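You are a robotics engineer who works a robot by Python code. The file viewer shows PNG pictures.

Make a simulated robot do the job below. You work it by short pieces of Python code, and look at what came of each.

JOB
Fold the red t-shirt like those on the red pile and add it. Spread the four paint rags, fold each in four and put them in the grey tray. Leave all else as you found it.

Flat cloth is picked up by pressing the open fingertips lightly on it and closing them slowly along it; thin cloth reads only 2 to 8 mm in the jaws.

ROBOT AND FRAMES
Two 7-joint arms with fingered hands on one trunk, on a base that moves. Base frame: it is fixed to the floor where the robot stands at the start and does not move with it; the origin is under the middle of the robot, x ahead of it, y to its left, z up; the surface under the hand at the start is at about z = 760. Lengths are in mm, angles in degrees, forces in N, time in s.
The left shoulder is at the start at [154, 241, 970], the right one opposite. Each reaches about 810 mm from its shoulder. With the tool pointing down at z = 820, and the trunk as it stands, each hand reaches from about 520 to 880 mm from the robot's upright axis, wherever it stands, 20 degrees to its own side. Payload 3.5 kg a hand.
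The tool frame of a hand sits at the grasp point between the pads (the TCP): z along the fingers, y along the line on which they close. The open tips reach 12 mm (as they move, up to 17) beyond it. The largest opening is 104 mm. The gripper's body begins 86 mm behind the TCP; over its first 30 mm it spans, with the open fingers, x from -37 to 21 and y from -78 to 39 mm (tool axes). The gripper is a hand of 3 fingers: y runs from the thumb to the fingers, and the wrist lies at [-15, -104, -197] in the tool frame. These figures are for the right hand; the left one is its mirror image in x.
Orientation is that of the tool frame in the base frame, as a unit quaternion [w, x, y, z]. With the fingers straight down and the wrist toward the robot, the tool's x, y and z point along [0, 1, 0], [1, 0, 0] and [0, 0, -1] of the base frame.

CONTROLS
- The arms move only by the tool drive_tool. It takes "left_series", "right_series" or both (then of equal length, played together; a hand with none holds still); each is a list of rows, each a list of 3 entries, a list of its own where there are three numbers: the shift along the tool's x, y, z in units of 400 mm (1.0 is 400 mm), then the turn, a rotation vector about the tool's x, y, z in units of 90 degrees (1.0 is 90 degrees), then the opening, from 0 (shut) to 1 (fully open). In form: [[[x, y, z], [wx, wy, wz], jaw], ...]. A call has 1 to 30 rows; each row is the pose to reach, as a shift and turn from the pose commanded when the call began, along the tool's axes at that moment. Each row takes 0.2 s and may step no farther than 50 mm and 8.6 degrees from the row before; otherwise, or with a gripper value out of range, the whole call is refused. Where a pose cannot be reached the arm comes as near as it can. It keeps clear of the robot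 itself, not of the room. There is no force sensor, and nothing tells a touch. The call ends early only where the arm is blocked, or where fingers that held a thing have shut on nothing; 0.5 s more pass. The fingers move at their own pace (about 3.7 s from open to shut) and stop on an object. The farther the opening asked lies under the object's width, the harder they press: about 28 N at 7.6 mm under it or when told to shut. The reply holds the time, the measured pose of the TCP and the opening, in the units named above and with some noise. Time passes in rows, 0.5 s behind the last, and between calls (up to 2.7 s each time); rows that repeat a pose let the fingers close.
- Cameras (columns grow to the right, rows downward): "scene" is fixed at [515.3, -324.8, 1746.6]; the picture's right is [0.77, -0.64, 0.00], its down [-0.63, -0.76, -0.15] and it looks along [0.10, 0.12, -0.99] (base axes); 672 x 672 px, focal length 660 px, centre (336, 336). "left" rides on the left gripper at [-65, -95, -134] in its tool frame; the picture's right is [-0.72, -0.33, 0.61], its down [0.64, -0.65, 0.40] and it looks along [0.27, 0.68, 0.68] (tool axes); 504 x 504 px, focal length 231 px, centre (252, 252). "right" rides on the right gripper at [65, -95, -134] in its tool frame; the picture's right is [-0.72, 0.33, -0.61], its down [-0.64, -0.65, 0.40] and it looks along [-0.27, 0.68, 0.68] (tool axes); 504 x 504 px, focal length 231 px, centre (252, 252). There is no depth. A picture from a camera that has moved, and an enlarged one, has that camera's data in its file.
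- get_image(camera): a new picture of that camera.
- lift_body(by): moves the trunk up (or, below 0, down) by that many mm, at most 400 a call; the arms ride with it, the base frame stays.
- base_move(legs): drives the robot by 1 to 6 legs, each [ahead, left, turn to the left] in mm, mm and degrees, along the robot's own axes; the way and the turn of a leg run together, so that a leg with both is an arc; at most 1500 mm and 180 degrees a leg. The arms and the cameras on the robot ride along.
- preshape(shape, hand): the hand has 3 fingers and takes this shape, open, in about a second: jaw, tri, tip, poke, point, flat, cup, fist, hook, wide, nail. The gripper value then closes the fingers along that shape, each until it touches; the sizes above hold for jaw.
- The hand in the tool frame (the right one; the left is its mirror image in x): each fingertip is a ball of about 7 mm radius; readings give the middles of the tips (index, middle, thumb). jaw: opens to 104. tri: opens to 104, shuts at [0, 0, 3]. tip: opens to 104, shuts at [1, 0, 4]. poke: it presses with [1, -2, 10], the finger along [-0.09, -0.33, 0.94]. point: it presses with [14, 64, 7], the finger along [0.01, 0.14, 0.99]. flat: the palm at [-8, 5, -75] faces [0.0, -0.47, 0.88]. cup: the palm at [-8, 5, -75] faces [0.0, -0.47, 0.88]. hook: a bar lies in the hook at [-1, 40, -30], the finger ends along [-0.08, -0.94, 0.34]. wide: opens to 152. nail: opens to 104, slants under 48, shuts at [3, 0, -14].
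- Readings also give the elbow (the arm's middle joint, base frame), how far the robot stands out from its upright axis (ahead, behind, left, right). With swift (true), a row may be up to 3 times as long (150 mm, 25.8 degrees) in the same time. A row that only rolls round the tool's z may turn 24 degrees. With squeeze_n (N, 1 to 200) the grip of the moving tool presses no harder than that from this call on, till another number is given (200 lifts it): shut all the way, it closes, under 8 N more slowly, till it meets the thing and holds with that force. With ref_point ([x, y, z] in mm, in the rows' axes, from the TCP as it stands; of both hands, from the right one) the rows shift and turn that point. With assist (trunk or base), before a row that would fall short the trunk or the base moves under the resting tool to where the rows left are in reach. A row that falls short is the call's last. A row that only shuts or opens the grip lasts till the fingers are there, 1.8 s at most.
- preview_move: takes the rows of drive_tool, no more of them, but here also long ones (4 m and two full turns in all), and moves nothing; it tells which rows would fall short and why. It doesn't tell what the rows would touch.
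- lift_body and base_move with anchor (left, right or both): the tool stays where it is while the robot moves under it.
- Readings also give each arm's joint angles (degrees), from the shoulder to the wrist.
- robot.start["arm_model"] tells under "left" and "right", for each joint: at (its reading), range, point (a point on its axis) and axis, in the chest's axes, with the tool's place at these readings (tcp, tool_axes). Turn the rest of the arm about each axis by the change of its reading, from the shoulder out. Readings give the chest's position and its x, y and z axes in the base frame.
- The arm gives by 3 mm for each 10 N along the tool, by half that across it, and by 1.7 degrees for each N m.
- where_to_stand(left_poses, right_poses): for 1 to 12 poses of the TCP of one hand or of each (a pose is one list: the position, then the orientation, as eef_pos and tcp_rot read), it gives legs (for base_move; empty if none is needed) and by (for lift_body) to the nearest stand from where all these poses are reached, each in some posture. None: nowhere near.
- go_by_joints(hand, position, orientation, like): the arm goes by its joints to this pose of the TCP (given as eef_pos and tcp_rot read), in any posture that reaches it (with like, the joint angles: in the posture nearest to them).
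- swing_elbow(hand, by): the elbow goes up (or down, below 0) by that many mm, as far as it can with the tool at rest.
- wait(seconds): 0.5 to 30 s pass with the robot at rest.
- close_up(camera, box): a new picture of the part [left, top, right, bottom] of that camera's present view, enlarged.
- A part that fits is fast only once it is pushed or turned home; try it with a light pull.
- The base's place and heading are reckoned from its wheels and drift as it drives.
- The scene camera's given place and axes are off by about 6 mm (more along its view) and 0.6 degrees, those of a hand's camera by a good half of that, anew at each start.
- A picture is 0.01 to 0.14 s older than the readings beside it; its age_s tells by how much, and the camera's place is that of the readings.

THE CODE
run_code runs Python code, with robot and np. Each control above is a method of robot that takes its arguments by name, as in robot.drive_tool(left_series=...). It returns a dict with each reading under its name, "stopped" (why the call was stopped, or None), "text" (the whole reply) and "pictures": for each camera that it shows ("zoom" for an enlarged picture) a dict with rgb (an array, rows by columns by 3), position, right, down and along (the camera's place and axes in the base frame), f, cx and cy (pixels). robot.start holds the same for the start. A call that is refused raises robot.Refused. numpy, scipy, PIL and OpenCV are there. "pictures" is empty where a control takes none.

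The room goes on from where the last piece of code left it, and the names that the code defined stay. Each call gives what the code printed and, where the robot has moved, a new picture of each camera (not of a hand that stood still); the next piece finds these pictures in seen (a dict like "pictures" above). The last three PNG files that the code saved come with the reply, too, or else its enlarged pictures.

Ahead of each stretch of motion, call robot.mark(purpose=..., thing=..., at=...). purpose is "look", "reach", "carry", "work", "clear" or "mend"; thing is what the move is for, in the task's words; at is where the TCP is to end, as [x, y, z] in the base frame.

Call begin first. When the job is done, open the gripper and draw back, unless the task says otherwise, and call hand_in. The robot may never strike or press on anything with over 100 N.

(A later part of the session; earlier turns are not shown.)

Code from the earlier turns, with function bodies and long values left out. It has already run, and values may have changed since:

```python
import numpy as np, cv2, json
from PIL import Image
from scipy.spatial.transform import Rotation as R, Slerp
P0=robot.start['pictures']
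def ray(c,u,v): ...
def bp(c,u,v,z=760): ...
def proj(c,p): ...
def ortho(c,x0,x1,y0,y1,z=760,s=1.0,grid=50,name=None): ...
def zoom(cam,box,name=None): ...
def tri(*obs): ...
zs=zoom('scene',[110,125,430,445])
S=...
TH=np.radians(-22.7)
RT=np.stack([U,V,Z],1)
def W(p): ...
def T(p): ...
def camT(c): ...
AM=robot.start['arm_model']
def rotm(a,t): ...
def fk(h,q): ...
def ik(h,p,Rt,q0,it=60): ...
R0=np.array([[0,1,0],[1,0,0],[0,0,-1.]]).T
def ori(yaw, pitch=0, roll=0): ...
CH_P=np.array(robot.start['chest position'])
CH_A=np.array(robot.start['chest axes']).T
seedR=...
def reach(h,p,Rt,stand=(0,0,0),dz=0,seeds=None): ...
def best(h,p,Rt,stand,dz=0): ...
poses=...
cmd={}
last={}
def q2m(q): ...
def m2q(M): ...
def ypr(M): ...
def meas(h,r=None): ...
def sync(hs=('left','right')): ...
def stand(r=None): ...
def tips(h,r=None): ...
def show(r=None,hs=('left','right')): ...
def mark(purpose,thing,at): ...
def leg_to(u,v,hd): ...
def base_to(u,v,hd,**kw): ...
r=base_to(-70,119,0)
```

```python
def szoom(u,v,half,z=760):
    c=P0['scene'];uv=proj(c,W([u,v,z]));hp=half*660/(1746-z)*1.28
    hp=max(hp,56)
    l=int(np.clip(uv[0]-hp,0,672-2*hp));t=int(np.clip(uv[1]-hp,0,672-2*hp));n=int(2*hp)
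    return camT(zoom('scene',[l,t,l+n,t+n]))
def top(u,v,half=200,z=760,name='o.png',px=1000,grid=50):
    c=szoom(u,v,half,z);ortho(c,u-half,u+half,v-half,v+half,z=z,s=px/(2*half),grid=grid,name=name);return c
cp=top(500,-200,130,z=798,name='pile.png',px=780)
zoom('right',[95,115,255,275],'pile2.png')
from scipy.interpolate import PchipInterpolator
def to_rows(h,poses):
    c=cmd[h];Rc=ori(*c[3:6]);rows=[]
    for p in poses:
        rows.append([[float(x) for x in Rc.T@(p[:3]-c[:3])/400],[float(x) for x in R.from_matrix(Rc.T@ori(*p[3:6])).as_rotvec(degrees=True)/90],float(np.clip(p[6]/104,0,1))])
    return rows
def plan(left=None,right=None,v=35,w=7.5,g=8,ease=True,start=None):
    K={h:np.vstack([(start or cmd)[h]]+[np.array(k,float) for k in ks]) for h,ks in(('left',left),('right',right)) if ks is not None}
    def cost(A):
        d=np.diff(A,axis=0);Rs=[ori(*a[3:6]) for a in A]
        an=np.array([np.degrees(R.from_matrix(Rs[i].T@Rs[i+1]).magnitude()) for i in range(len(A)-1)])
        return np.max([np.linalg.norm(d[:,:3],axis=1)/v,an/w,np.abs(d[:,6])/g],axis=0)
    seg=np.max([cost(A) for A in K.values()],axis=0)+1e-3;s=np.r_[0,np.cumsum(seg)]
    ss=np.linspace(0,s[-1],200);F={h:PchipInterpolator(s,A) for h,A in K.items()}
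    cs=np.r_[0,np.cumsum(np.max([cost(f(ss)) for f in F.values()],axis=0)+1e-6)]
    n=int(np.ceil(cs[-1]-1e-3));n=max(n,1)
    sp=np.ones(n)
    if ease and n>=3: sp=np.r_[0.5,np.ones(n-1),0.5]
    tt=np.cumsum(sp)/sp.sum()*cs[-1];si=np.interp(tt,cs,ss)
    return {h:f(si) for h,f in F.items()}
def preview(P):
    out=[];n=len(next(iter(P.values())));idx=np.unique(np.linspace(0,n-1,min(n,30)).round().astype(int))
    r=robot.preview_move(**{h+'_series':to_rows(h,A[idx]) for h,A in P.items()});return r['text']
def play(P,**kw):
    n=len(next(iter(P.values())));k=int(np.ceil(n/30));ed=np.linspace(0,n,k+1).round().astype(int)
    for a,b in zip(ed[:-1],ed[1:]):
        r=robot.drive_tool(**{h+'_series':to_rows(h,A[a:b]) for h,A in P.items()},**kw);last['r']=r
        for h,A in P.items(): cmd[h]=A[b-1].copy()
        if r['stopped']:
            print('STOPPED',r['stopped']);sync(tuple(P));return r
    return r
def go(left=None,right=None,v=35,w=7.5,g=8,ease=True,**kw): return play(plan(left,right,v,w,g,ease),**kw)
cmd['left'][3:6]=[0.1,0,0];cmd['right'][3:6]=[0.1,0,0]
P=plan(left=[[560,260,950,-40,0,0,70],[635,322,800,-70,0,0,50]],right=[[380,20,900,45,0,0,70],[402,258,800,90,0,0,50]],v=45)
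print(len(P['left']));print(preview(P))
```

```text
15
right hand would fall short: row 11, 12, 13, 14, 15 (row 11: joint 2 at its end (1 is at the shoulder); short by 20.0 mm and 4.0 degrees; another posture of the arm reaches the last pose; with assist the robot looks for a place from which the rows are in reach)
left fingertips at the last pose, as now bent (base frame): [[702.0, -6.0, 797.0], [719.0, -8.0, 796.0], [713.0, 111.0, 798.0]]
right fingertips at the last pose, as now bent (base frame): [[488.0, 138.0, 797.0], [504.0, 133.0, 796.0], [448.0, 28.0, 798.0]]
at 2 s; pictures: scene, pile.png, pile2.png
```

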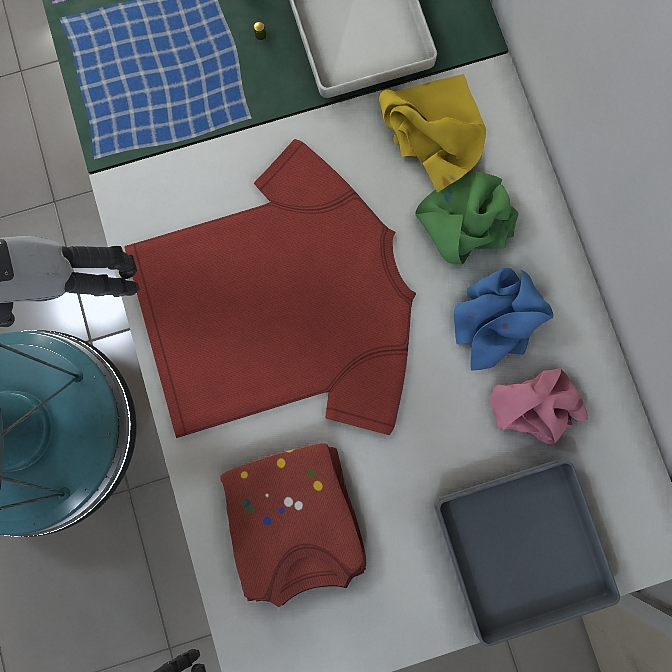

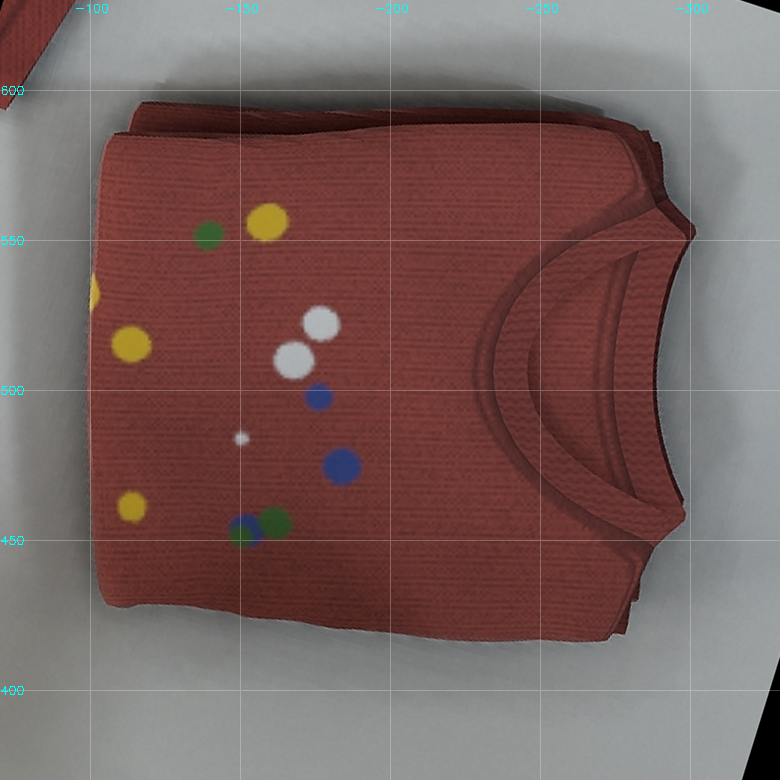

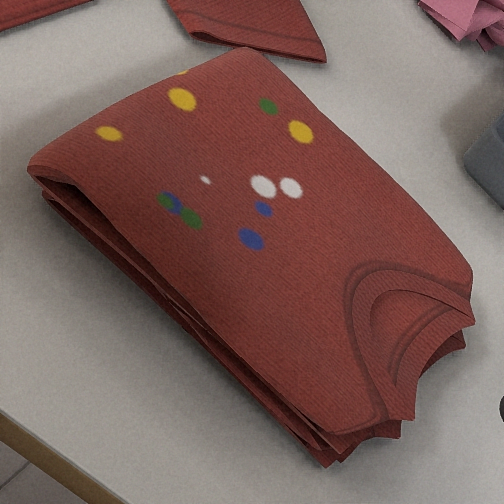

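```python
def ik0(h,p,Rt,q0,it=40):
    q=np.array(q0,float);rg=np.array(AM[h]['range']);lo=rg[:,0]+1;hi=rg[:,1]-1
    for k in range(it):
        pp,RR,pts,ax=fk(h,q)
        e=np.r_[p-pp,200*R.from_matrix(Rt@RR.T).as_rotvec()]
        if np.linalg.norm(e)<0.3:break
        J=np.vstack([np.cross(ax,pp-pts).T,200*ax.T])
        dq=np.degrees(J.T@np.linalg.solve(J@J.T+100*np.eye(6),e));dq*=min(1,25/(np.abs(dq).max()+1e-9));q=np.clip(q+dq,lo,hi)
    return q,np.linalg.norm(e),np.min(np.minimum(q-rg[:,0],rg[:,1]-q)),pts
def sols(h,pose,st=None,n=60,pr=True):
    st=stand() if st is None else st
    Rb=R.from_euler('z',st[2],degrees=True).as_matrix();rg=np.array(AM[h]['range']);rs=np.random.RandomState(0);out=[]
    pc=CH_A.T@(Rb.T@(np.array(pose[:3],float)-[st[0],st[1],0])-CH_P);Rc=CH_A.T@Rb.T@ori(*pose[3:6])
    for i in range(n):
        q,e,m,pts=ik0(h,pc,Rc,rg[:,0]+rs.rand(7)*(rg[:,1]-rg[:,0]))
        if e<1 and all(np.abs(q-o[0]).max()>20 for o in out): out.append((q,m,Rb@(CH_A@pts[3]+CH_P)+[st[0],st[1],0]))
    out.sort(key=lambda o:o[2][2])
    if pr:
        for q,m,el in out: print('  ',q.round(),round(m),el.round())
    return out
for pose in([402,258,800,90,0,0],[402,160,800,90,0,0],[635,-84,772,70,0,0],[390,53,772,25,0,0]):
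    print(pose);sols('right',pose,n=120)
```

```text
[402, 258, 800, 90, 0, 0]
   [  67.  -22.  -34.   95. -140.  110.  157.] 1 [294.   6. 794.]
   [  72.  -16.  -40.   95.   49. -104.  -17.] 7 [316. -21. 804.]
   [ 91.  -0. -62.  95.  72. -81.  -4.] 23 [370. -94. 876.]
   [122.   6. -96.  95. 101. -47.  -2.] 29 [ 383. -123. 1021.]
   [ 135.    3. -110.   95.  -62.   34.  171.] 1 [ 366. -109. 1079.]
   [ 146.   -3. -122.   95.  145.  -24.  -27.] 19 [ 342.  -84. 1125.]
   [ 153.   -8. -130.   95.   -5.   21.  130.] 15 [ 319.  -59. 1150.]
   [ 158.  -12. -135.   95. -163.  -21.  -68.] 1 [ 302.  -40. 1163.]
   [ 164.  -19. -143.   95. -135.  -27.  -90.] 4 [ 274.   -7. 1176.]
   [ 166.  -22. -146.   95.   53.   30.   85.] 1 [ 263.    6. 1178.]
[402, 160, 800, 90, 0, 0]
   [  67.   -6.  -31.  110.   55. -114.  -19.] 1 [311. -76. 775.]
   [  67.   -6.  -31.  110. -125.  114.  161.] 1 [311. -76. 775.]
   [ 80.  10. -48. 110.  72. -94.  -8.] 21 [ 349. -156.  827.]
   [107.  24. -79. 110.  91. -63.  -4.] 34 [ 371. -216.  950.]
   [ 126.   24. -101.  110.  105.  -44.   -7.] 34 [ 365. -217. 1036.]
   [ 131.   22. -107.  110.  -70.   39.  170.] 2 [ 360. -212. 1058.]
   [ 148.   15. -126.  110.  140.  -23.  -30.] 21 [ 335. -176. 1132.]
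   [ 155.    9. -134.  110.  -12.   19.  126.] 13 [ 318. -148. 1161.]
   [ 160.    3. -140.  110. -163.  -20.  -79.] 1 [ 302. -121. 1181.]
   [ 163.   -0. -144.  110.   31.   21.   89.] 3 [ 292. -105. 1190.]
[635, -84, 772, 70, 0, 0]
   [  84.    3.   10.   59.   31. -109.  -64.] 6 [ 363. -142.  853.]
   [ 85.  18. -18.  59.  60. -98. -53.] 17 [ 355. -204.  862.]
   [  88.   24.  -33.   59. -106.   90.  130.] 25 [ 352. -231.  879.]
   [  91.  -12.   42.   59.   -7. -113.  -83.] 2 [371. -78. 883.]
   [ 90.  27. -40.  59.  79. -87. -49.] 28 [ 351. -240.  888.]
   [ 97. -17.  58.  59. 156. 110.  88.] 5 [373. -56. 909.]
   [ 96.  31. -54.  59. -89.  80. 131.] 35 [ 349. -257.  910.]
   [ 107.  -21.   79.   59.  -44. -105. -101.] 2 [375. -42. 948.]
   [112.  35. -90.  59. -62.  65. 127.] 45 [ 347. -273.  969.]
   [115. -21.  97.  59. 120.  98.  74.] 2 [375. -41. 982.]
   [-63. 145.  79.  59. -52.  61. 125.] 2 [ 347. -272.  988.]
   [-63. 145.  79.  59. 128. -61. -56.] 2 [ 347. -272.  989.]
   [ 118.   35. -102.   59.  128.  -61.  -56.] 36 [ 347. -271.  990.]
   [ 128.   31. -125.   59.  -30.   55.  115.] 22 [ 349. -258. 1027.]
   [127. -17. 124.  59.  97.  85.  70.] 6 [ 373.  -58. 1033.]
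   [ 135.   24. -146.   59.   -5.   52.  103.] 1 [ 352. -232. 1059.]
   [135.  -9. 146.  59.  77.  73.  70.] 1 [ 369.  -91. 1067.]
   [ 135.   -9.  146.   59. -103.  -73. -110.] 1 [ 369.  -91. 1067.]
[390, 53, 772, 25, 0, 0]
   [  69.   23.  -49.  141. -143.  114. -128.] 1 [ 307. -218.  788.]
   [  75.   27.  -54.  141.   41. -110.   57.] 3 [ 317. -237.  813.]
   [  94.   35.  -73.  141. -131.   96. -108.] 3 [ 337. -273.  897.]
   [-65. 143.  87. 141.  54. -81.  83.] 1 [ 342. -281.  982.]
   [ 119.   37.  -97.  141. -126.   79.  -95.] 3 [ 341. -280.  998.]
   [ -54.  144.   76.  141. -125.   74.  -91.] 3 [ 339. -276. 1026.]
   [ 134.   34. -112.  141.   55.  -67.   93.] 3 [ 335. -267. 1061.]
   [ 147.   28. -124.  141. -125.   56.  -78.] 3 [ 321. -241. 1118.]
at 2 s; pictures: none, as the robot has not moved
```

```python
def fkT(h,q,st=None):
    st=stand() if st is None else st
    Rb=R.from_euler('z',st[2],degrees=True).as_matrix();p,Rm,pts,ax=fk(h,q);f=lambda x:Rb@(CH_A@x+CH_P)+[st[0],st[1],0]
    return f(p),ypr(Rb@CH_A@Rm),f(pts[3]),f(pts[5])
q0=np.array(last['r']['right_joint angles'])
for tgt in([400,200,860,85,0,0],[390,100,880,70,0,0]):
    Rb=np.eye(3);st=stand()
    q1,e,m,_=ik0('right',CH_A.T@(np.array(tgt[:3])-[st[0],st[1],0]-CH_P),CH_A.T@ori(*tgt[3:]),[107,24,-79,110,91,-63,-4]);print(q1,e,m)
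    for a in np.linspace(0,1,9): print([x.round() for x in fkT('right',q0+(q1-q0)*a)])
mark('reach','red t-shirt',[635,322,800])
r=go(left=[[560,260,950,-40,0,0,70],[635,322,800,-70,0,0,52]],v=45);show();print(r['left_fingertips'])
```

```text
[114.5  15.3 -76.2 105.   92.4 -66.5   6.1] 0.11328219191762251 38.27392629811382
[array([ 315., -296.,  932.]), array([0., 0., 0.]), array([  42., -421.,  934.]), array([ 210., -312., 1129.])]
[array([ 334., -291.,  902.]), array([ 2.,  1., 12.]), array([  45., -411.,  884.]), array([ 227., -351., 1088.])]
[array([ 368., -258.,  876.]), array([ 7.,  4., 25.]), array([  74., -394.,  835.]), array([ 262., -366., 1040.])]
[array([ 409., -195.,  866.]), array([15.,  9., 34.]), array([ 126., -369.,  799.]), array([ 318., -347., 1002.])]
[array([ 443., -107.,  876.]), array([27., 15., 38.]), array([ 193., -338.,  787.]), array([ 381., -290.,  989.])]
[array([453.,  -4., 898.]), array([43., 20., 36.]), array([ 264., -300.,  803.]), array([ 430., -200., 1004.])]
[array([436.,  94., 912.]), array([60., 20., 27.]), array([ 325., -259.,  847.]), array([ 448.,  -92., 1035.])]
[array([408., 169., 899.]), array([76., 13., 14.]), array([ 366., -216.,  912.]), array([ 433.,   13., 1058.])]
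[array([400., 202., 860.]), array([85.,  0., -0.]), array([ 382., -174.,  990.]), array([ 406.,   96., 1057.])]
[117.8  34.7 -73.6 123.1  91.7 -69.   21.8] 0.004628694590762784 20.900081842290902
[array([ 315., -296.,  932.]), array([0., 0., 0.]), array([  42., -421.,  934.]), array([ 210., -312., 1129.])]
[array([ 334., -280.,  908.]), array([ 3.,  2., 10.]), array([  52., -414.,  894.]), array([ 227., -333., 1097.])]
[array([ 362., -244.,  892.]), array([ 8.,  4., 19.]), array([  80., -404.,  858.]), array([ 256., -337., 1065.])]
[array([ 392., -188.,  888.]), array([16.,  8., 25.]), array([ 126., -390.,  833.]), array([ 296., -317., 1043.])]
[array([ 414., -117.,  897.]), array([27., 12., 28.]), array([ 182., -371.,  826.]), array([ 338., -274., 1037.])]
[array([419., -40., 910.]), array([39., 15., 26.]), array([ 240., -348.,  841.]), array([ 370., -210., 1047.])]
[array([409.,  30., 917.]), array([53., 15., 20.]), array([ 293., -323.,  879.]), array([ 384., -135., 1065.])]
[array([394.,  81., 906.]), array([64.,  9., 11.]), array([ 330., -297.,  936.]), array([ 380.,  -61., 1078.])]
[array([390., 102., 880.]), array([70.,  0., -0.]), array([ 346., -271., 1004.]), array([ 369.,   -2., 1077.])]
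t 4.7 stopped None stand [-71.  117.4   0.2]
  left meas [635.1 321.5 799.3 -69.9   0.3  -0.1  52.2] cmd [635. 322. 800. -70.   0.   0.  52.] 
     tips [641.2 289.1 796.5 656.4 293.8 794.9 623.2 353.8 796.1] q [106.  34. -71.  58. 105. -75. -49.] elbow [348. 504. 952.]
  right meas [ 312.9 -295.1  931.4    0.    -0.     0.   103.7] cmd [ 313.2 -295.2  931.5    0.1    0.     0.   104. ] 
     tips [ 370.8 -288.9  928.8  371.7 -307.1  927.1  253.2 -295.6  930.2] q [ -25.   74.   97.  135.   98. -100.   29.] elbow [  39. -419.  934.]
[[-5.4, 32.5, 3.0], [10.5, 33.3, 4.6], [-0.1, -34.4, 3.0]]
at 5 s; pictures: scene, left
```

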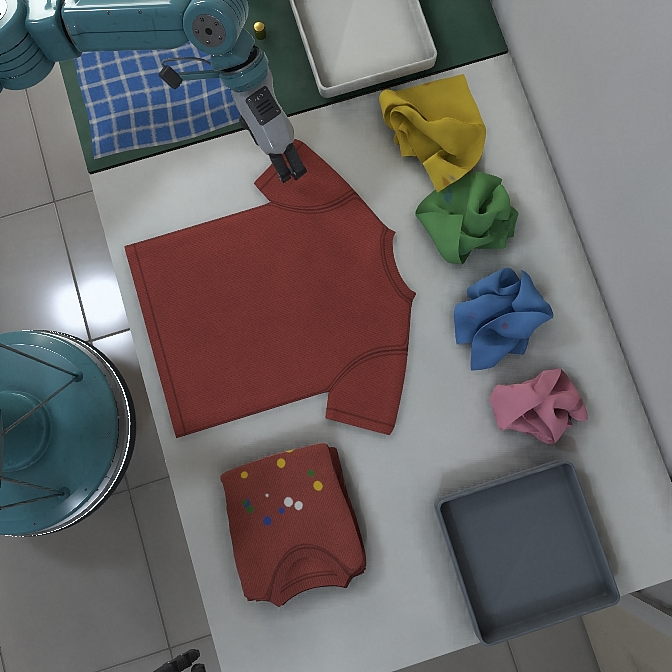

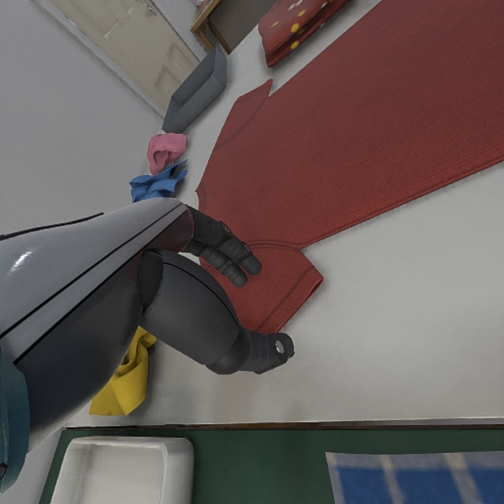

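```python
def gj(h,pose,like):
    r=robot.go_by_joints(hand=h,position=[float(x) for x in W(pose[:3])],orientation=m2q(RT@ori(*pose[3:6])),like=[float(x) for x in like]);last['r']=r
    if r['stopped']: print('STOPPED',r['stopped']);sync((h,))
    else: cmd[h][:6]=pose[:6]
    return r
mark('reach','red t-shirt',[402,258,800])
r=gj('right',[390,100,880,70,0,0],[118,35,-74,123,92,-69,22]);show(hs=('right',))
if not r['stopped']:
    r=go(right=[[398,215,835,85,0,0,70],[402,258,800,90,0,0,52]],v=35);show();print(r['right_fingertips'])
```

```text
t 9.6 stopped None stand [-70.9 117.4   0.2]
  right meas [390.  100.1 880.   70.    0.1   0.  103.7] cmd [390. 100. 880.  70.   0.   0. 104.] 
     tips [404.  156.6 877.5 421.4 151.2 875.8 370.   43.8 878.7] q [115.  35. -71. 123.  91. -71.  21.] elbow [ 345. -270.  995.]
t 11.7 stopped None stand [-71.  117.4   0.2]
  left meas [634.9 321.7 800.2 -69.9  -0.    0.1  52.2] cmd [635. 322. 800. -70.   0.   0.  52.] 
     tips [641.  289.4 797.2 656.2 294.1 795.6 623.  354.  797.2] q [106.  34. -71.  58. 105. -75. -48.] elbow [348. 504. 952.]
  right meas [401.8 257.9 799.7  89.7  -0.2  -0.2  55. ] cmd [402. 258. 800.  90.   0.   0.  52.] 
     tips [396.3 291.6 795.2 412.7 290.6 795.1 401.2 221.5 796.7] q [108.   5. -80.  96.  86. -63.  -0.] elbow [ 385. -121.  951.]
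[[5.6, 33.7, 4.4], [-10.8, 32.7, 4.5], [0.4, -36.4, 3.1]]
at 12 s; pictures: scene, right
```

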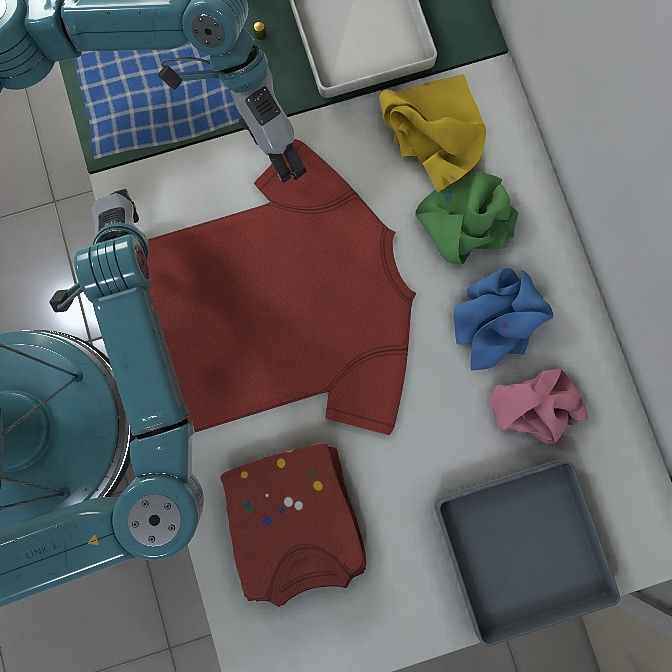

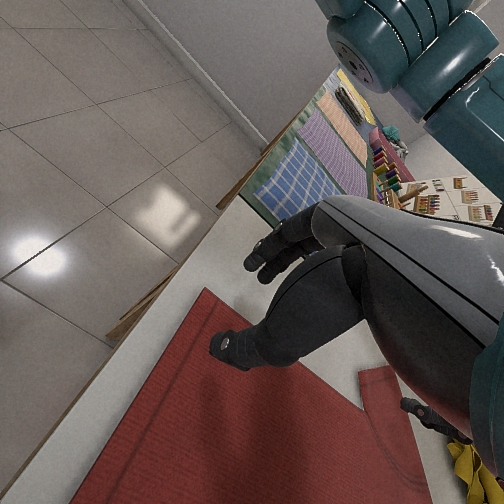

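```python
def snap(cam): 
    r=robot.get_image(camera=cam);return camT(r['pictures'][cam])
def hz(cam,box): return camT(zoom(cam,box))
def draw(c,pts,rad=7,col=(0,255,0),im=None):
    im=np.ascontiguousarray(c['rgb']).copy() if im is None else im
    for p in pts:
        uv=proj(c,p);d=(np.asarray(p)-c['position'])@c['along']
        cv2.circle(im,(int(round(uv[0])),int(round(uv[1]))),max(2,int(rad*c['f']/d)),col,1)
    return im
def save(name,*ims):
    h=max(i.shape[0] for i in ims)
    Image.fromarray(np.hstack([np.pad(i,((0,h-i.shape[0]),(0,0),(0,0))) for i in ims])).save(name)
cl=hz('left',[180,210,360,390]);cr=hz('right',[170,220,350,400])
SP={k:T(bp(zs,*v,764)) for k,v in S.items()}
a=draw(cl,tips('left'));a=draw(cl,[SP['cuffLlo'],SP['pitL']],1,(0,255,255),a)
b=draw(cr,tips('right'));b=draw(cr,[SP['hemL']],1,(0,255,255),b)
save('a.png',a,b)
cs=szoom(640,310,40,z=800);save('b.png',draw(cs,tips('left')))
```

```text
at 12 s; pictures: a.png, b.png
```

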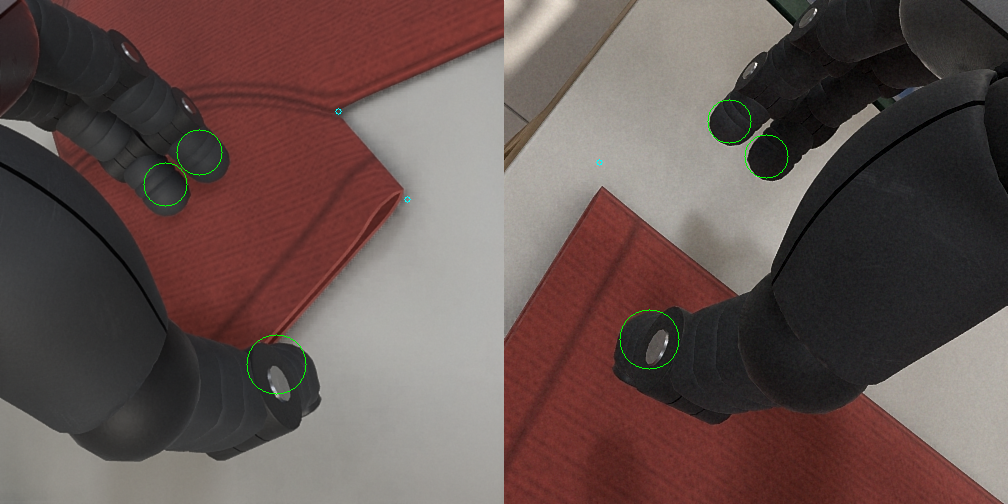

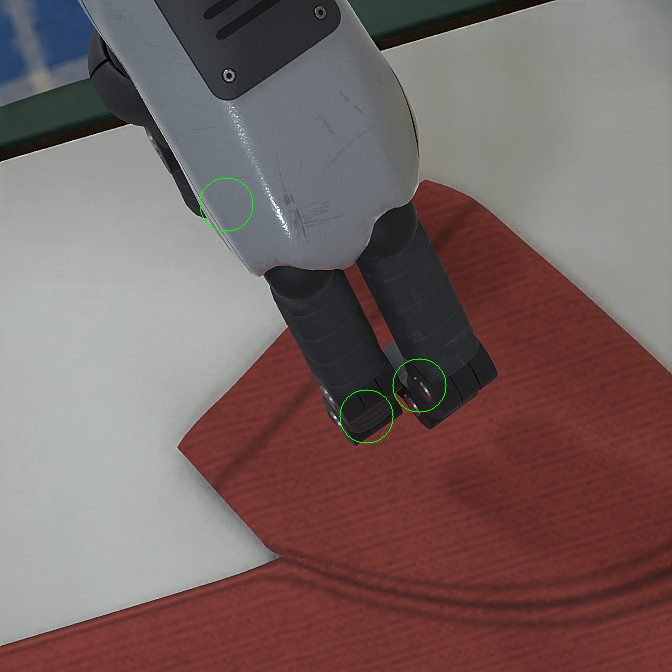

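```python
for z in(760,764):
    print(z,'cuffLlo',bp(cl,398,180,z),'pitL',bp(cl,331,103,z),'cuff pt',bp(cl,270,332,z))
    print('  hemL',bp(cr,98,184,z),'side',bp(cr,268,303,z),bp(cr,500,472,z),'hem',bp(cr,2,345,z))
print(SP)
cr0=snap('right');cl0=snap('left')
print('R cam: pitL',bp(cr0,362,410,764),'cuffLlo',bp(cr0,358,369,764),'cuffLhi',bp(cr0,391,365,764),'table corner',bp(cr0,240,194,760))
print(tri((cl,398,180),(cr0,358,369)),tri((cl,331,103),(cr0,362,410)))
```

```text
760 cuffLlo [596.1 301.5 760. ] pitL [611.7 266.2 760. ] cuff pt [646.1 335.2 760. ]
  hemL [381.6 268.4 760. ] side [455.7 272.5 760. ] [589.1 277.2 760. ] hem [382.3 214.4 760. ]
764 cuffLlo [594.8 303.5 764. ] pitL [610.1 269.  764. ] cuff pt [643.7 336.4 764. ]
  hemL [380.6 266.  764. ] side [453. 270. 764.] [583.3 274.6 764. ] hem [381.2 213.2 764. ]
{'hemL': array([376.1, 271.4, 764. ]), 'hemR': array([375.4, -33.7, 764. ]), 'pitL': array([608.4, 273. , 764. ]), 'cuffLlo': array([593.7, 310. , 764. ]), 'cuffLhi': array([676.5, 361. , 764. ]), 'colL': array([780. , 169.3, 764. ]), 'colR': array([780.3,  67.1, 764. ]), 'cuffRhi': array([ 678.3, -123.8,  764. ]), 'cuffRlo': array([593.2, -71.3, 764. ]), 'pitR': array([608.8, -34.9, 764. ])}
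R cam: pitL [609.  263.5 764. ] cuffLlo [600.5 305.1 764. ] cuffLhi [680.8 351.2 764. ] table corner [358.6 400.1 760. ]
(array([595.2, 303.5, 766.2]), [1.3, 1.3]) (array([612.4, 265.6, 760.8]), [1.1, 1.1])
at 12 s; pictures: none, as the robot has not moved
```

```python
mark('reach','red t-shirt',[644,320,771])
r=go(left=[[644,320,783,-70,0,0,38],[644,320,771,-70,0,0,38]],right=[[402,255.5,783,90,0,0,38],[402,255.5,771,90,0,0,38]],v=8,g=5);show()
print(r['left_fingertips'],r['right_fingertips'])
def hands(name='h.png',hs=('left','right')):
    ims=[]
    for h in hs: ims.append(zoom(h,[170,215,350,395] if h=='left' else [154,215,334,395])['rgb'])
    save(name,*ims)
hands()
```

```text
t 13.4 stopped None stand [-71.  117.4   0.2]
  left meas [643.9 319.7 773.1 -69.9   0.2   0.2  39.3] cmd [644. 320. 771. -70.   0.   0.  38.] 
     tips [646.5 294.1 770.6 662.9 299.6 770.5 634.7 345.  769.8] q [104.  32. -71.  54. 104. -73. -52.] elbow [353. 494. 940.]
  right meas [401.2 256.2 772.8  89.7  -0.1  -0.2  38.2] cmd [402.  255.5 771.   90.    0.    0.   38. ] 
     tips [395.3 282.5 768.5 412.4 282.4 768.8 401.1 229.5 769.4] q [105.   6. -82.  96.  84. -61.  -1.] elbow [ 383. -124.  935.]
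[[-6.4, 24.9, 2.6], [10.9, 25.3, 2.7], [0.0, -27.0, 3.2]] [[6.1, 26.3, 4.2], [-11.0, 26.3, 4.0], [0.0, -26.7, 3.4]]
at 13 s; pictures: scene, right, left, h.png
```

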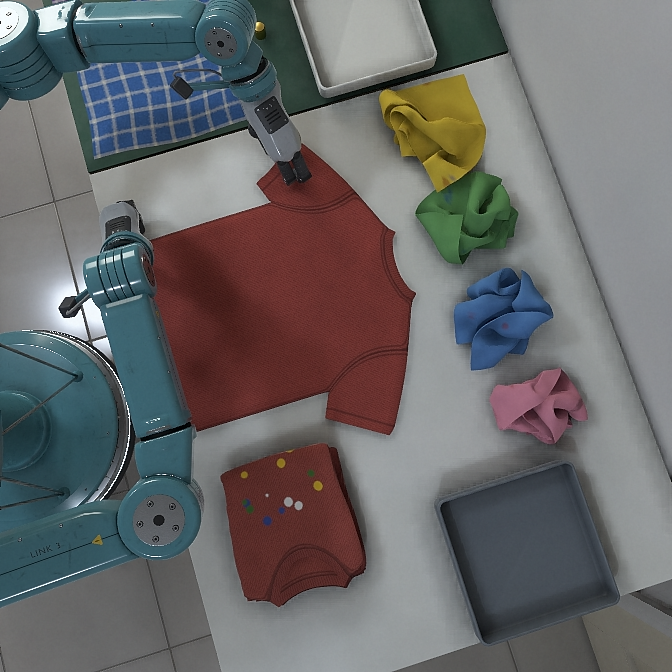

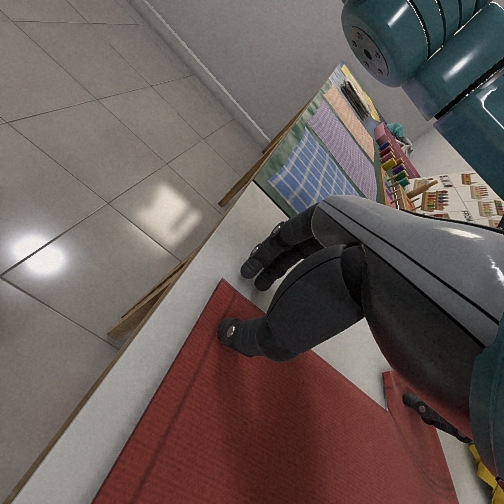

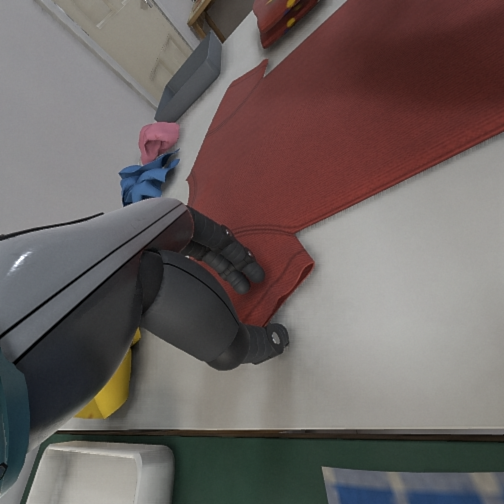

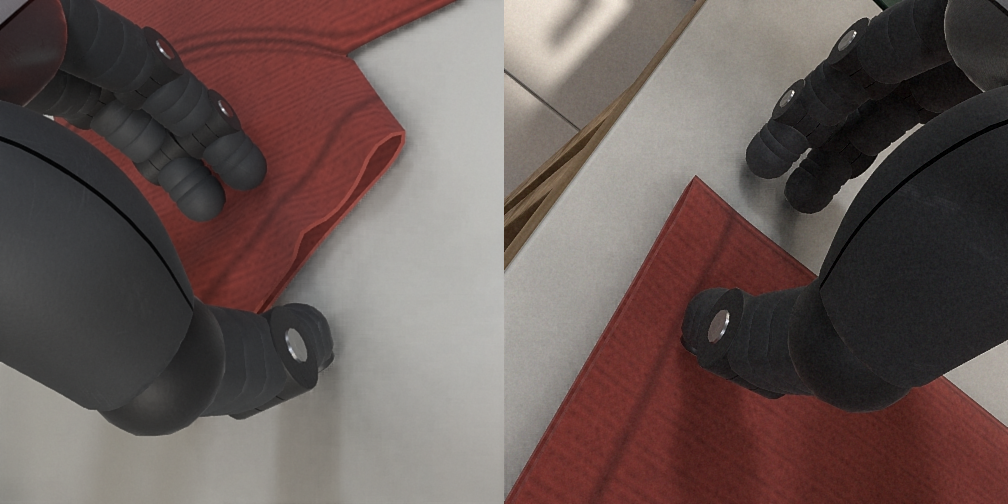

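```python
def pinch_plan(h,anchor,n,dz=0,wend=4):
    # anchor: +1 fingers stay, -1 thumb stays, 0 both move
    c=cmd[h].copy();y=ori(*c[3:6])[:,1];out=[]
    for i in range(1,n+1):
        w=c[6]*(1-i/n);p=c.copy();p[6]=w;p[:3]+=anchor*y*(c[6]-max(w,wend))/2;p[2]+=dz*i/n;out.append(p)
    return np.array(out+[out[-1]])
def pinch(left=None,right=None,dz=0,rate=4.2,wend=4,**kw):
    hs={h:a for h,a in(('left',left),('right',right)) if a is not None}
    n=int(max(np.floor(cmd[h][6]/rate) for h in hs))
    return play({h:pinch_plan(h,a,n,dz,wend) for h,a in hs.items()},**kw)
mark('reach','red t-shirt',[650,304,771])
r=pinch(left=1,right=-1);show();print(r['left_fingertips'],r['right_fingertips']);hands()
```

```text
t 16.3 stopped None stand [-71.  117.4   0.2]
  left meas [649.4 303.9 773.  -70.   -0.    0.1   3.7] cmd [649.8 304.  771.  -70.    0.    0.    0. ] 
     tips [644.  295.8 770.5 662.9 300.1 770.5 650.1 304.8 773.5] q [104.  29. -71.  52. 103. -73. -51.] elbow [359. 481. 941.]
  right meas [401.8 239.1 772.   89.7  -0.1  -0.2   3. ] cmd [402.  238.5 771.   90.    0.    0.    0. ] 
     tips [397.9 247.2 769.3 412.9 243.7 769.6 402.  234.4 770.9] q [105.   9. -82.  99.  84. -60.  -1.] elbow [ 383. -141.  936.]
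[[-7.9, 5.7, 2.5], [11.4, 8.1, 2.5], [0.9, -0.7, -0.5]] [[3.9, 8.1, 2.7], [-11.1, 4.7, 2.4], [-0.3, -4.7, 1.1]]
at 17 s; pictures: scene, right, left, h.png
```

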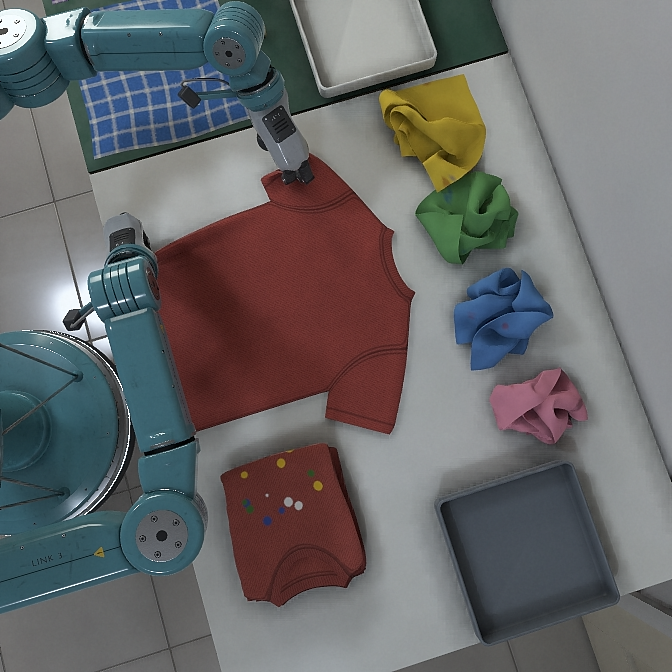

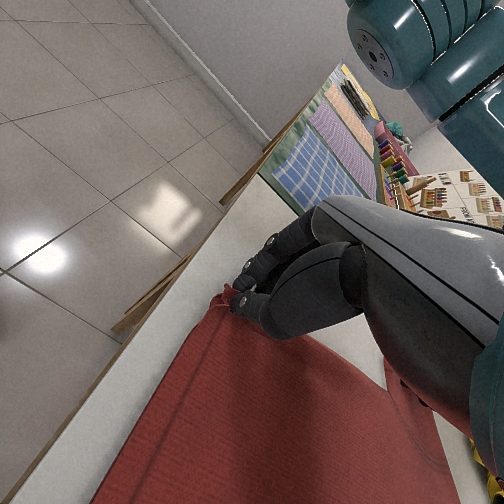

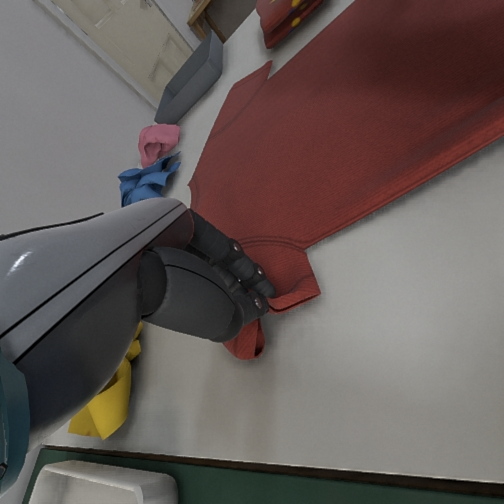

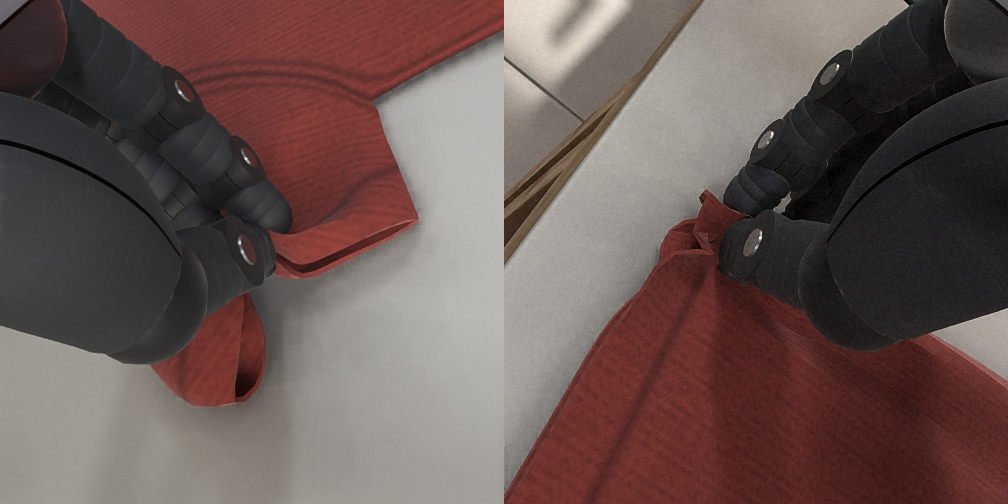

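```python
L=[[650,262,826,-75,0,0,0],[650,198,860,-80,0,0,0],[650,138,835,-85,3,0,0],[650,99,786,-86,6,0,0]]
Rr=[[402,224,792,90,0,0,0],[402,200,804,90,0,0,0],[402,179,796,90,0,0,0],[402,166,781,90,0,0,0]]
P=plan(left=L,right=Rr,v=18);print(len(P['left']),preview(P))
```

```text
17 left hand would fall short: row 14, 15, 16, 17 (row 14: the arm is stretched; short by 17.0 mm and 1.0 degrees; the last pose is in reach with the trunk moved by -50.0 mm; with assist the robot looks for a place from which the rows are in reach)
left fingertips at the last pose, as now bent (base frame): [[630.0, -164.0, 783.0], [647.0, -171.0, 784.0], [640.0, -160.0, 786.0]]
right fingertips at the last pose, as now bent (base frame): [[432.0, 8.0, 778.0], [447.0, -2.0, 779.0], [433.0, -7.0, 780.0]]
at 17 s; pictures: scene
```

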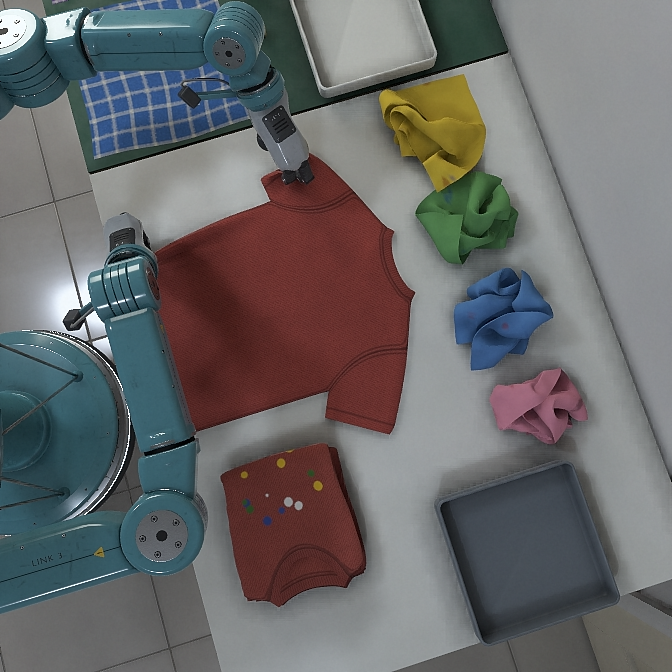

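```python
L=[[650,262,826,-74,0,3,0],[650,198,860,-78,0,8,0],[650,138,835,-82,2,12,0],[650,99,786,-84,4,14,0]]
P=plan(left=L,right=Rr,v=18);t=preview(P);print(t)
if 'short' not in t:
    mark('work','red t-shirt',L[-1]);r=play(P);show();hands();top(580,150,260)
```

```text
every row is in reach
left fingertips at the last pose, as now bent (base frame): [[631.0, -164.0, 781.0], [648.0, -171.0, 787.0], [640.0, -160.0, 787.0]]
right fingertips at the last pose, as now bent (base frame): [[432.0, 8.0, 778.0], [447.0, -2.0, 779.0], [433.0, -7.0, 780.0]]
t 20.9 stopped None stand [-70.9 117.4   0.2]
  left meas [650.1  98.7 786.4 -84.2   3.9  14.    0. ] cmd [650.  99. 786. -84.   4.  14.   0.] 
     tips [645.   93.1 782.7 662.8  92.6 787.1 652.6  98.9 787.2] q [105.   9. -74.  54.  95. -59. -50.] elbow [384. 381. 943.]
  right meas [401.9 166.6 781.4  89.7  -0.1  -0.2   2.3] cmd [402. 166. 781.  90.   0.   0.   0.] 
     tips [395.9 174.8 778.8 413.2 171.1 779.5 402.2 161.9 780.3] q [104.  22. -79. 110.  87. -63.  -4.] elbow [ 370. -210.  934.]
at 21 s; pictures: scene, right, left, h.png, o.png
```

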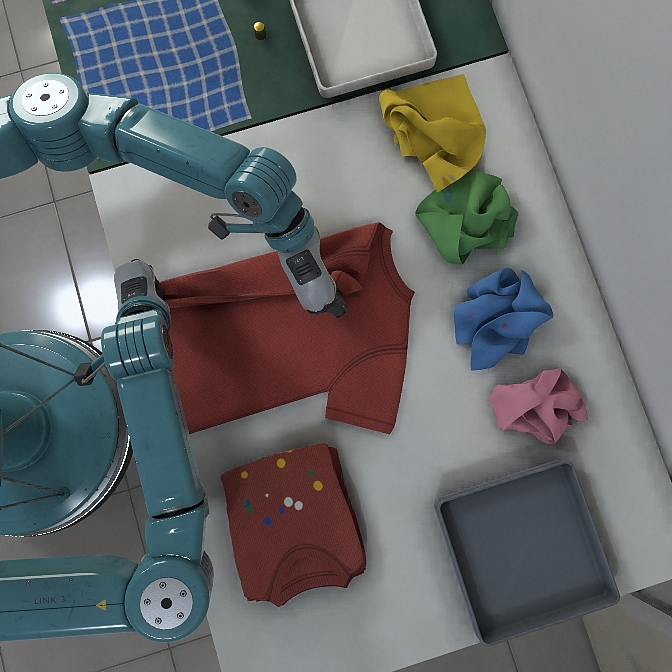

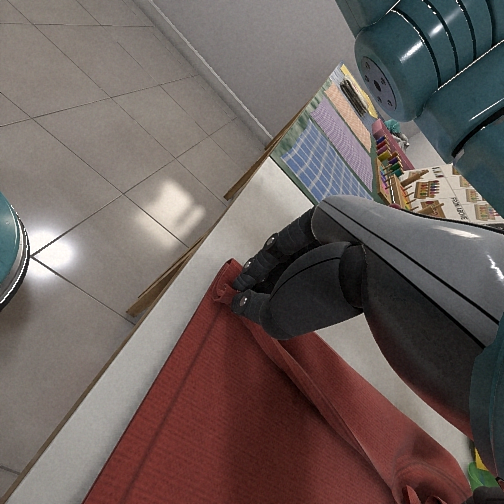

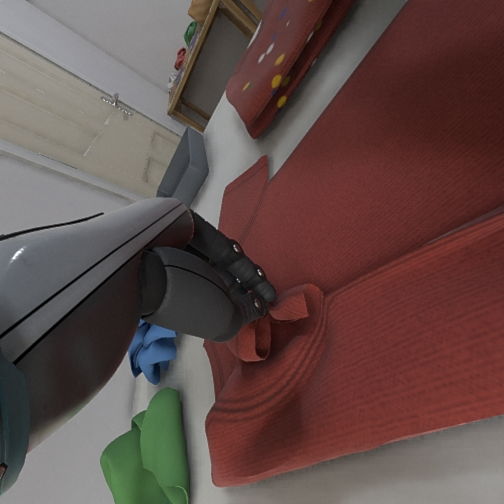

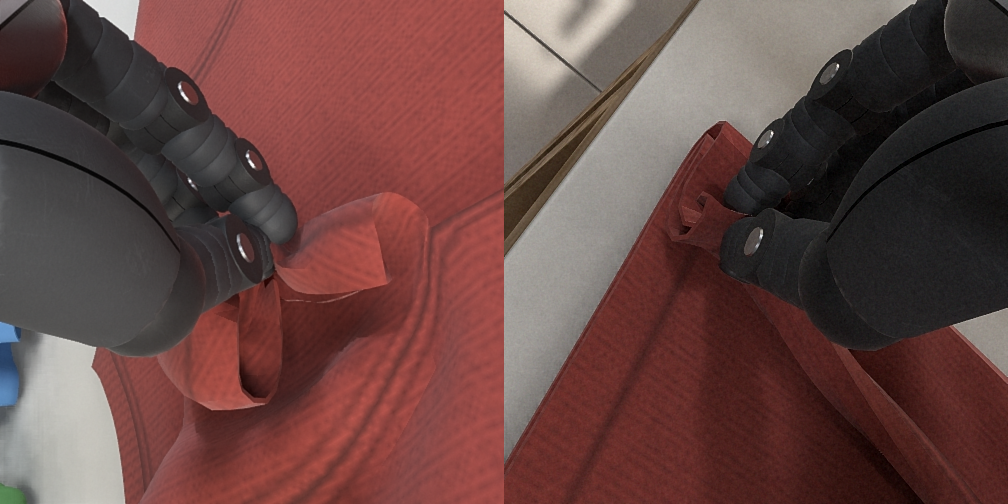

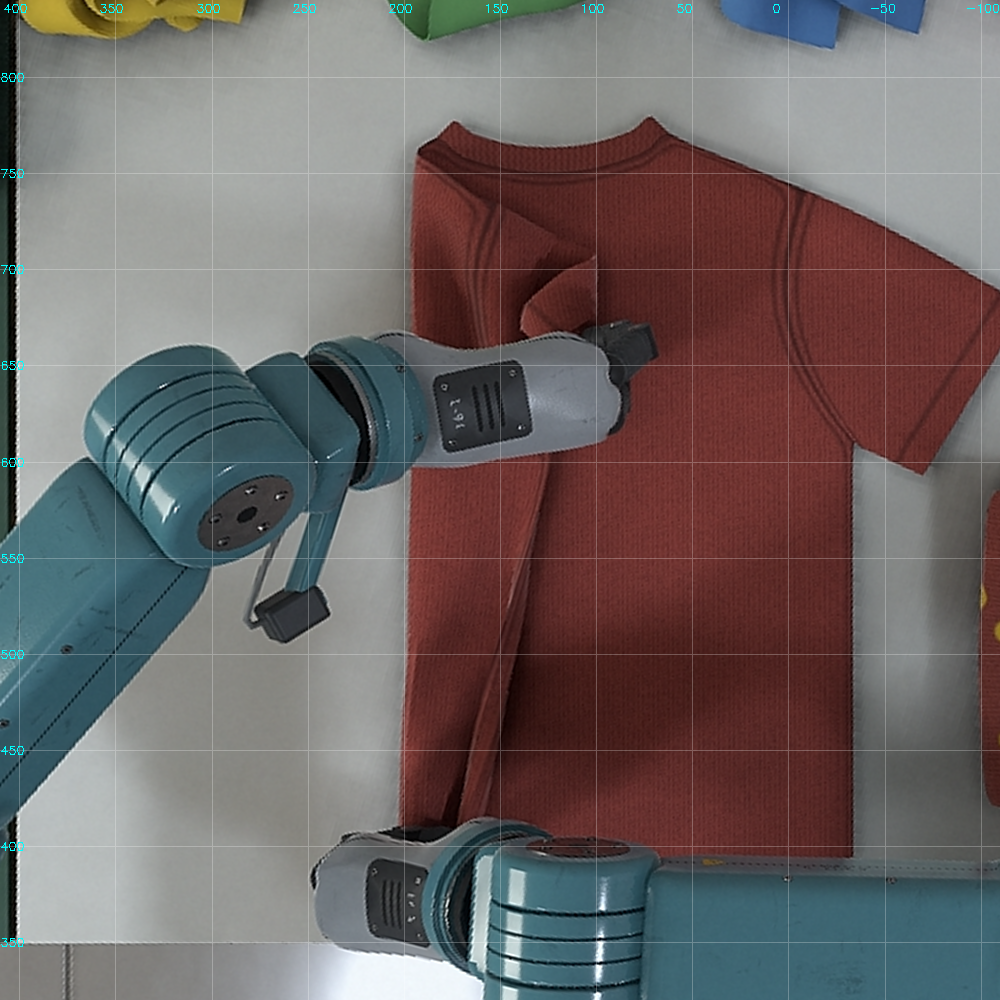

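```python
L=[[650,86,784,-84,4,15,26],[648,55,783,-84,6,19,30],[645,40,815,-82,10,20,34]]
Rr=[[402,154,780,90,0,0,26],[400,125,780,90,0,0,30],[400,112,812,90,0,0,34]]
P=plan(left=L,right=Rr,v=14,g=5);t=preview(P);print(t)
if 'short' not in t:
    mark('clear','red t-shirt',L[-1]);r=play(P);show();top(580,150,260)
```

```text
every row is in reach
left fingertips at the last pose, as now bent (base frame): [[604.0, -216.0, 811.0], [621.0, -222.0, 818.0], [614.0, -213.0, 816.0]]
right fingertips at the last pose, as now bent (base frame): [[410.0, -41.0, 809.0], [424.0, -52.0, 810.0], [410.0, -56.0, 811.0]]
t 24.0 stopped None stand [-71.  117.4   0.2]
  left meas [645.2  40.  815.4 -82.1   9.8  19.9  32.2] cmd [645.  40. 815. -82.  10.  20.  34.] 
     tips [644.3  14.8 813.  660.2  17.9 819.8 643.4  62.9 809.2] q [107.   7. -77.  62.  88. -49. -37.] elbow [385. 370. 949.]
  right meas [400.1 112.3 812.2  89.7  -0.1  -0.2  31.7] cmd [400. 112. 812.  90.   0.   0.  34.] 
     tips [394.6 136.8 808.3 410.7 135.5 807.9 399.5  87.2 809.3] q [106.  32. -75. 116.  95. -66.  -7.] elbow [ 352. -258.  949.]
at 24 s; pictures: scene, right, left, o.png
```

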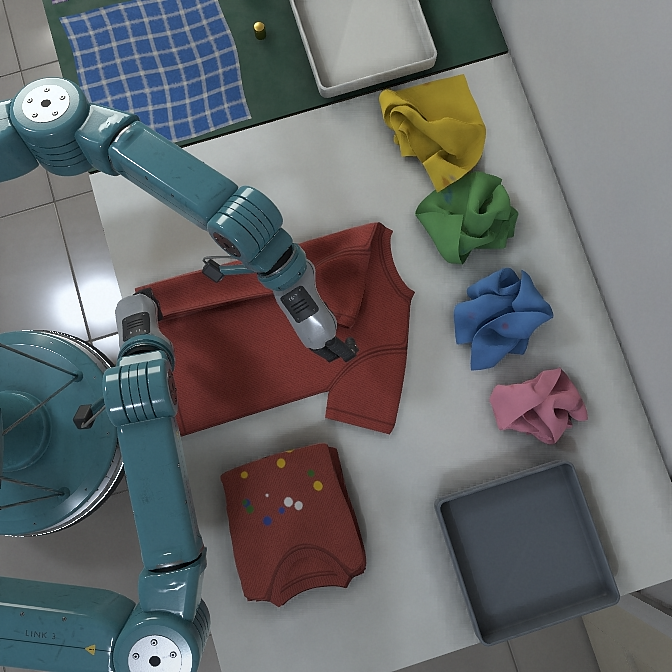

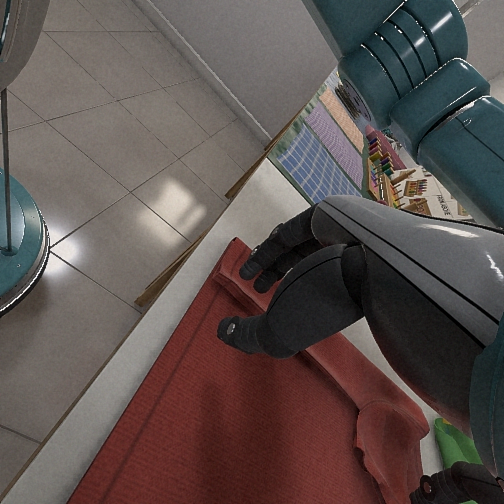

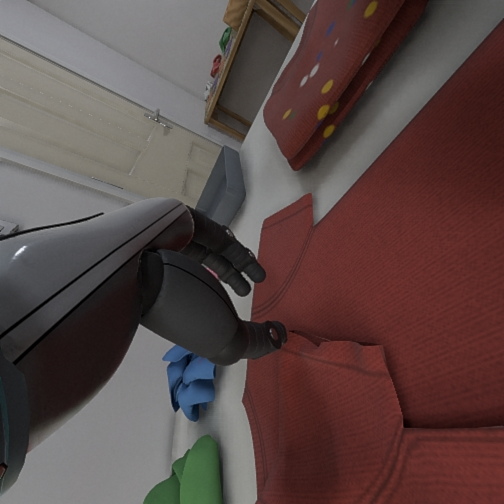

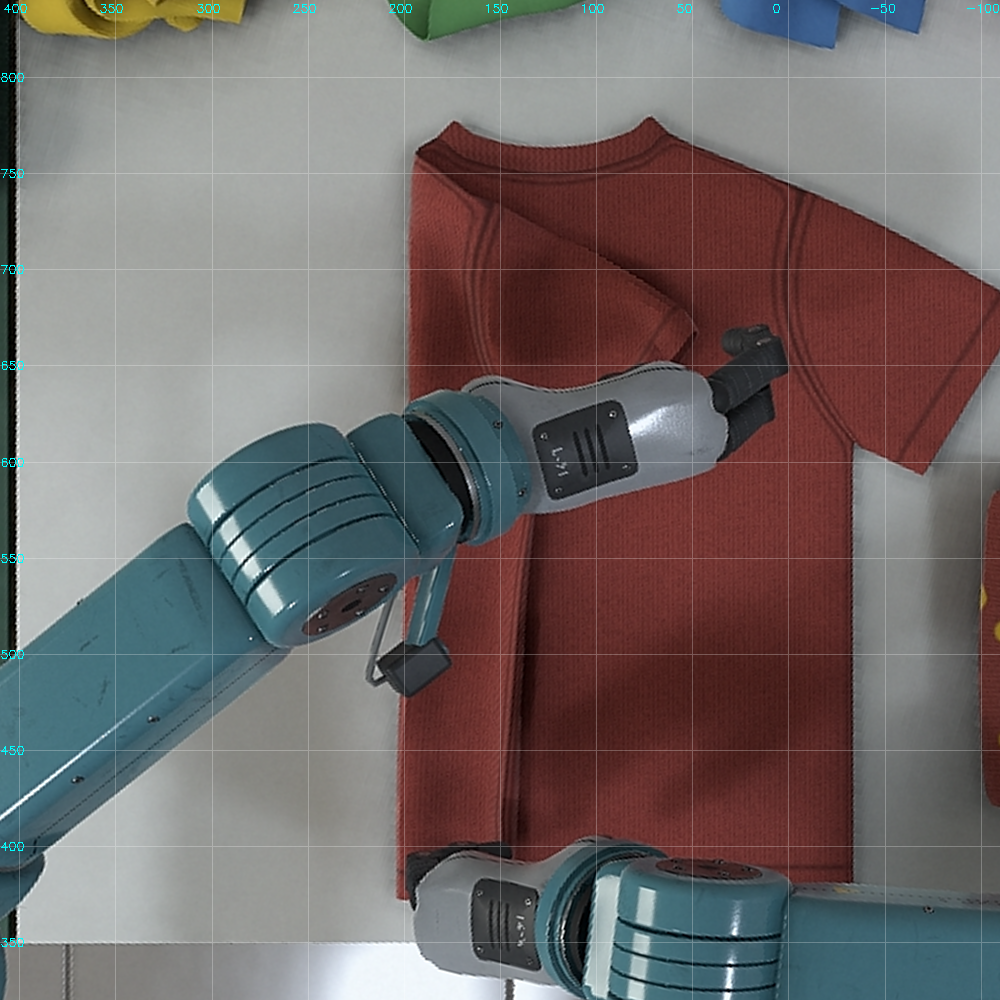

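```python
L=[[570,130,850,-85,5,10,38],[440,110,845,-90,0,0,38],[402,-26.5,792,-90,0,0,38]]
Rr=[[410,-20,860,85,0,0,38],[560,-100,865,75,0,0,38],[644,-91,792,70,0,0,38]]
P=plan(left=L,right=Rr,v=40);t=preview(P);print(t)
if 'short' not in t:
    mark('reach','red t-shirt',Rr[-1]);r=play(P);show()
    cl=hz('left',[170,215,350,395]);cr=hz('right',[154,215,334,395])
    off=np.array([3,-5,0]);a=draw(cl,tips('left'));a=draw(cl,[SP['hemR']+off],1,(0,255,255),a)
    b=draw(cr,tips('right'));b=draw(cr,[SP['cuffRlo']+off,SP['pitR']+off],1,(0,255,255),b);save('a.png',a,b);top(580,100,260)
```

```text
every row is in reach
left fingertips at the last pose, as now bent (base frame): [[346.0, -200.0, 788.0], [362.0, -206.0, 788.0], [370.0, -158.0, 789.0]]
right fingertips at the last pose, as now bent (base frame): [[571.0, -311.0, 788.0], [583.0, -322.0, 788.0], [542.0, -351.0, 789.0]]
t 27.1 stopped None stand [-70.9 117.4   0.2]
  left meas [402.4 -26.7 791.7 -90.   -0.    0.1  36.1] cmd [402.  -26.5 792.  -90.    0.    0.   38. ] 
     tips [396.3 -52.7 787.5 414.2 -52.7 787.5 403.5   0.2 788.9] q [110.   4. -84.  94.  89. -59.  -1.] elbow [385. 354. 962.]
  right meas [643.  -90.7 792.   70.2   0.   -0.1  35.2] cmd [644. -91. 792.  70.   0.   0.  38.] 
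     tips [ 646.2  -64.6  788.3  662.6  -69.6  787.9  633.7 -115.8  789.1] q [106.  32. -70.  53. 104. -76. -52.] elbow [ 352. -258.  949.]
at 27 s; pictures: scene, right, left, a.png, o.png
```

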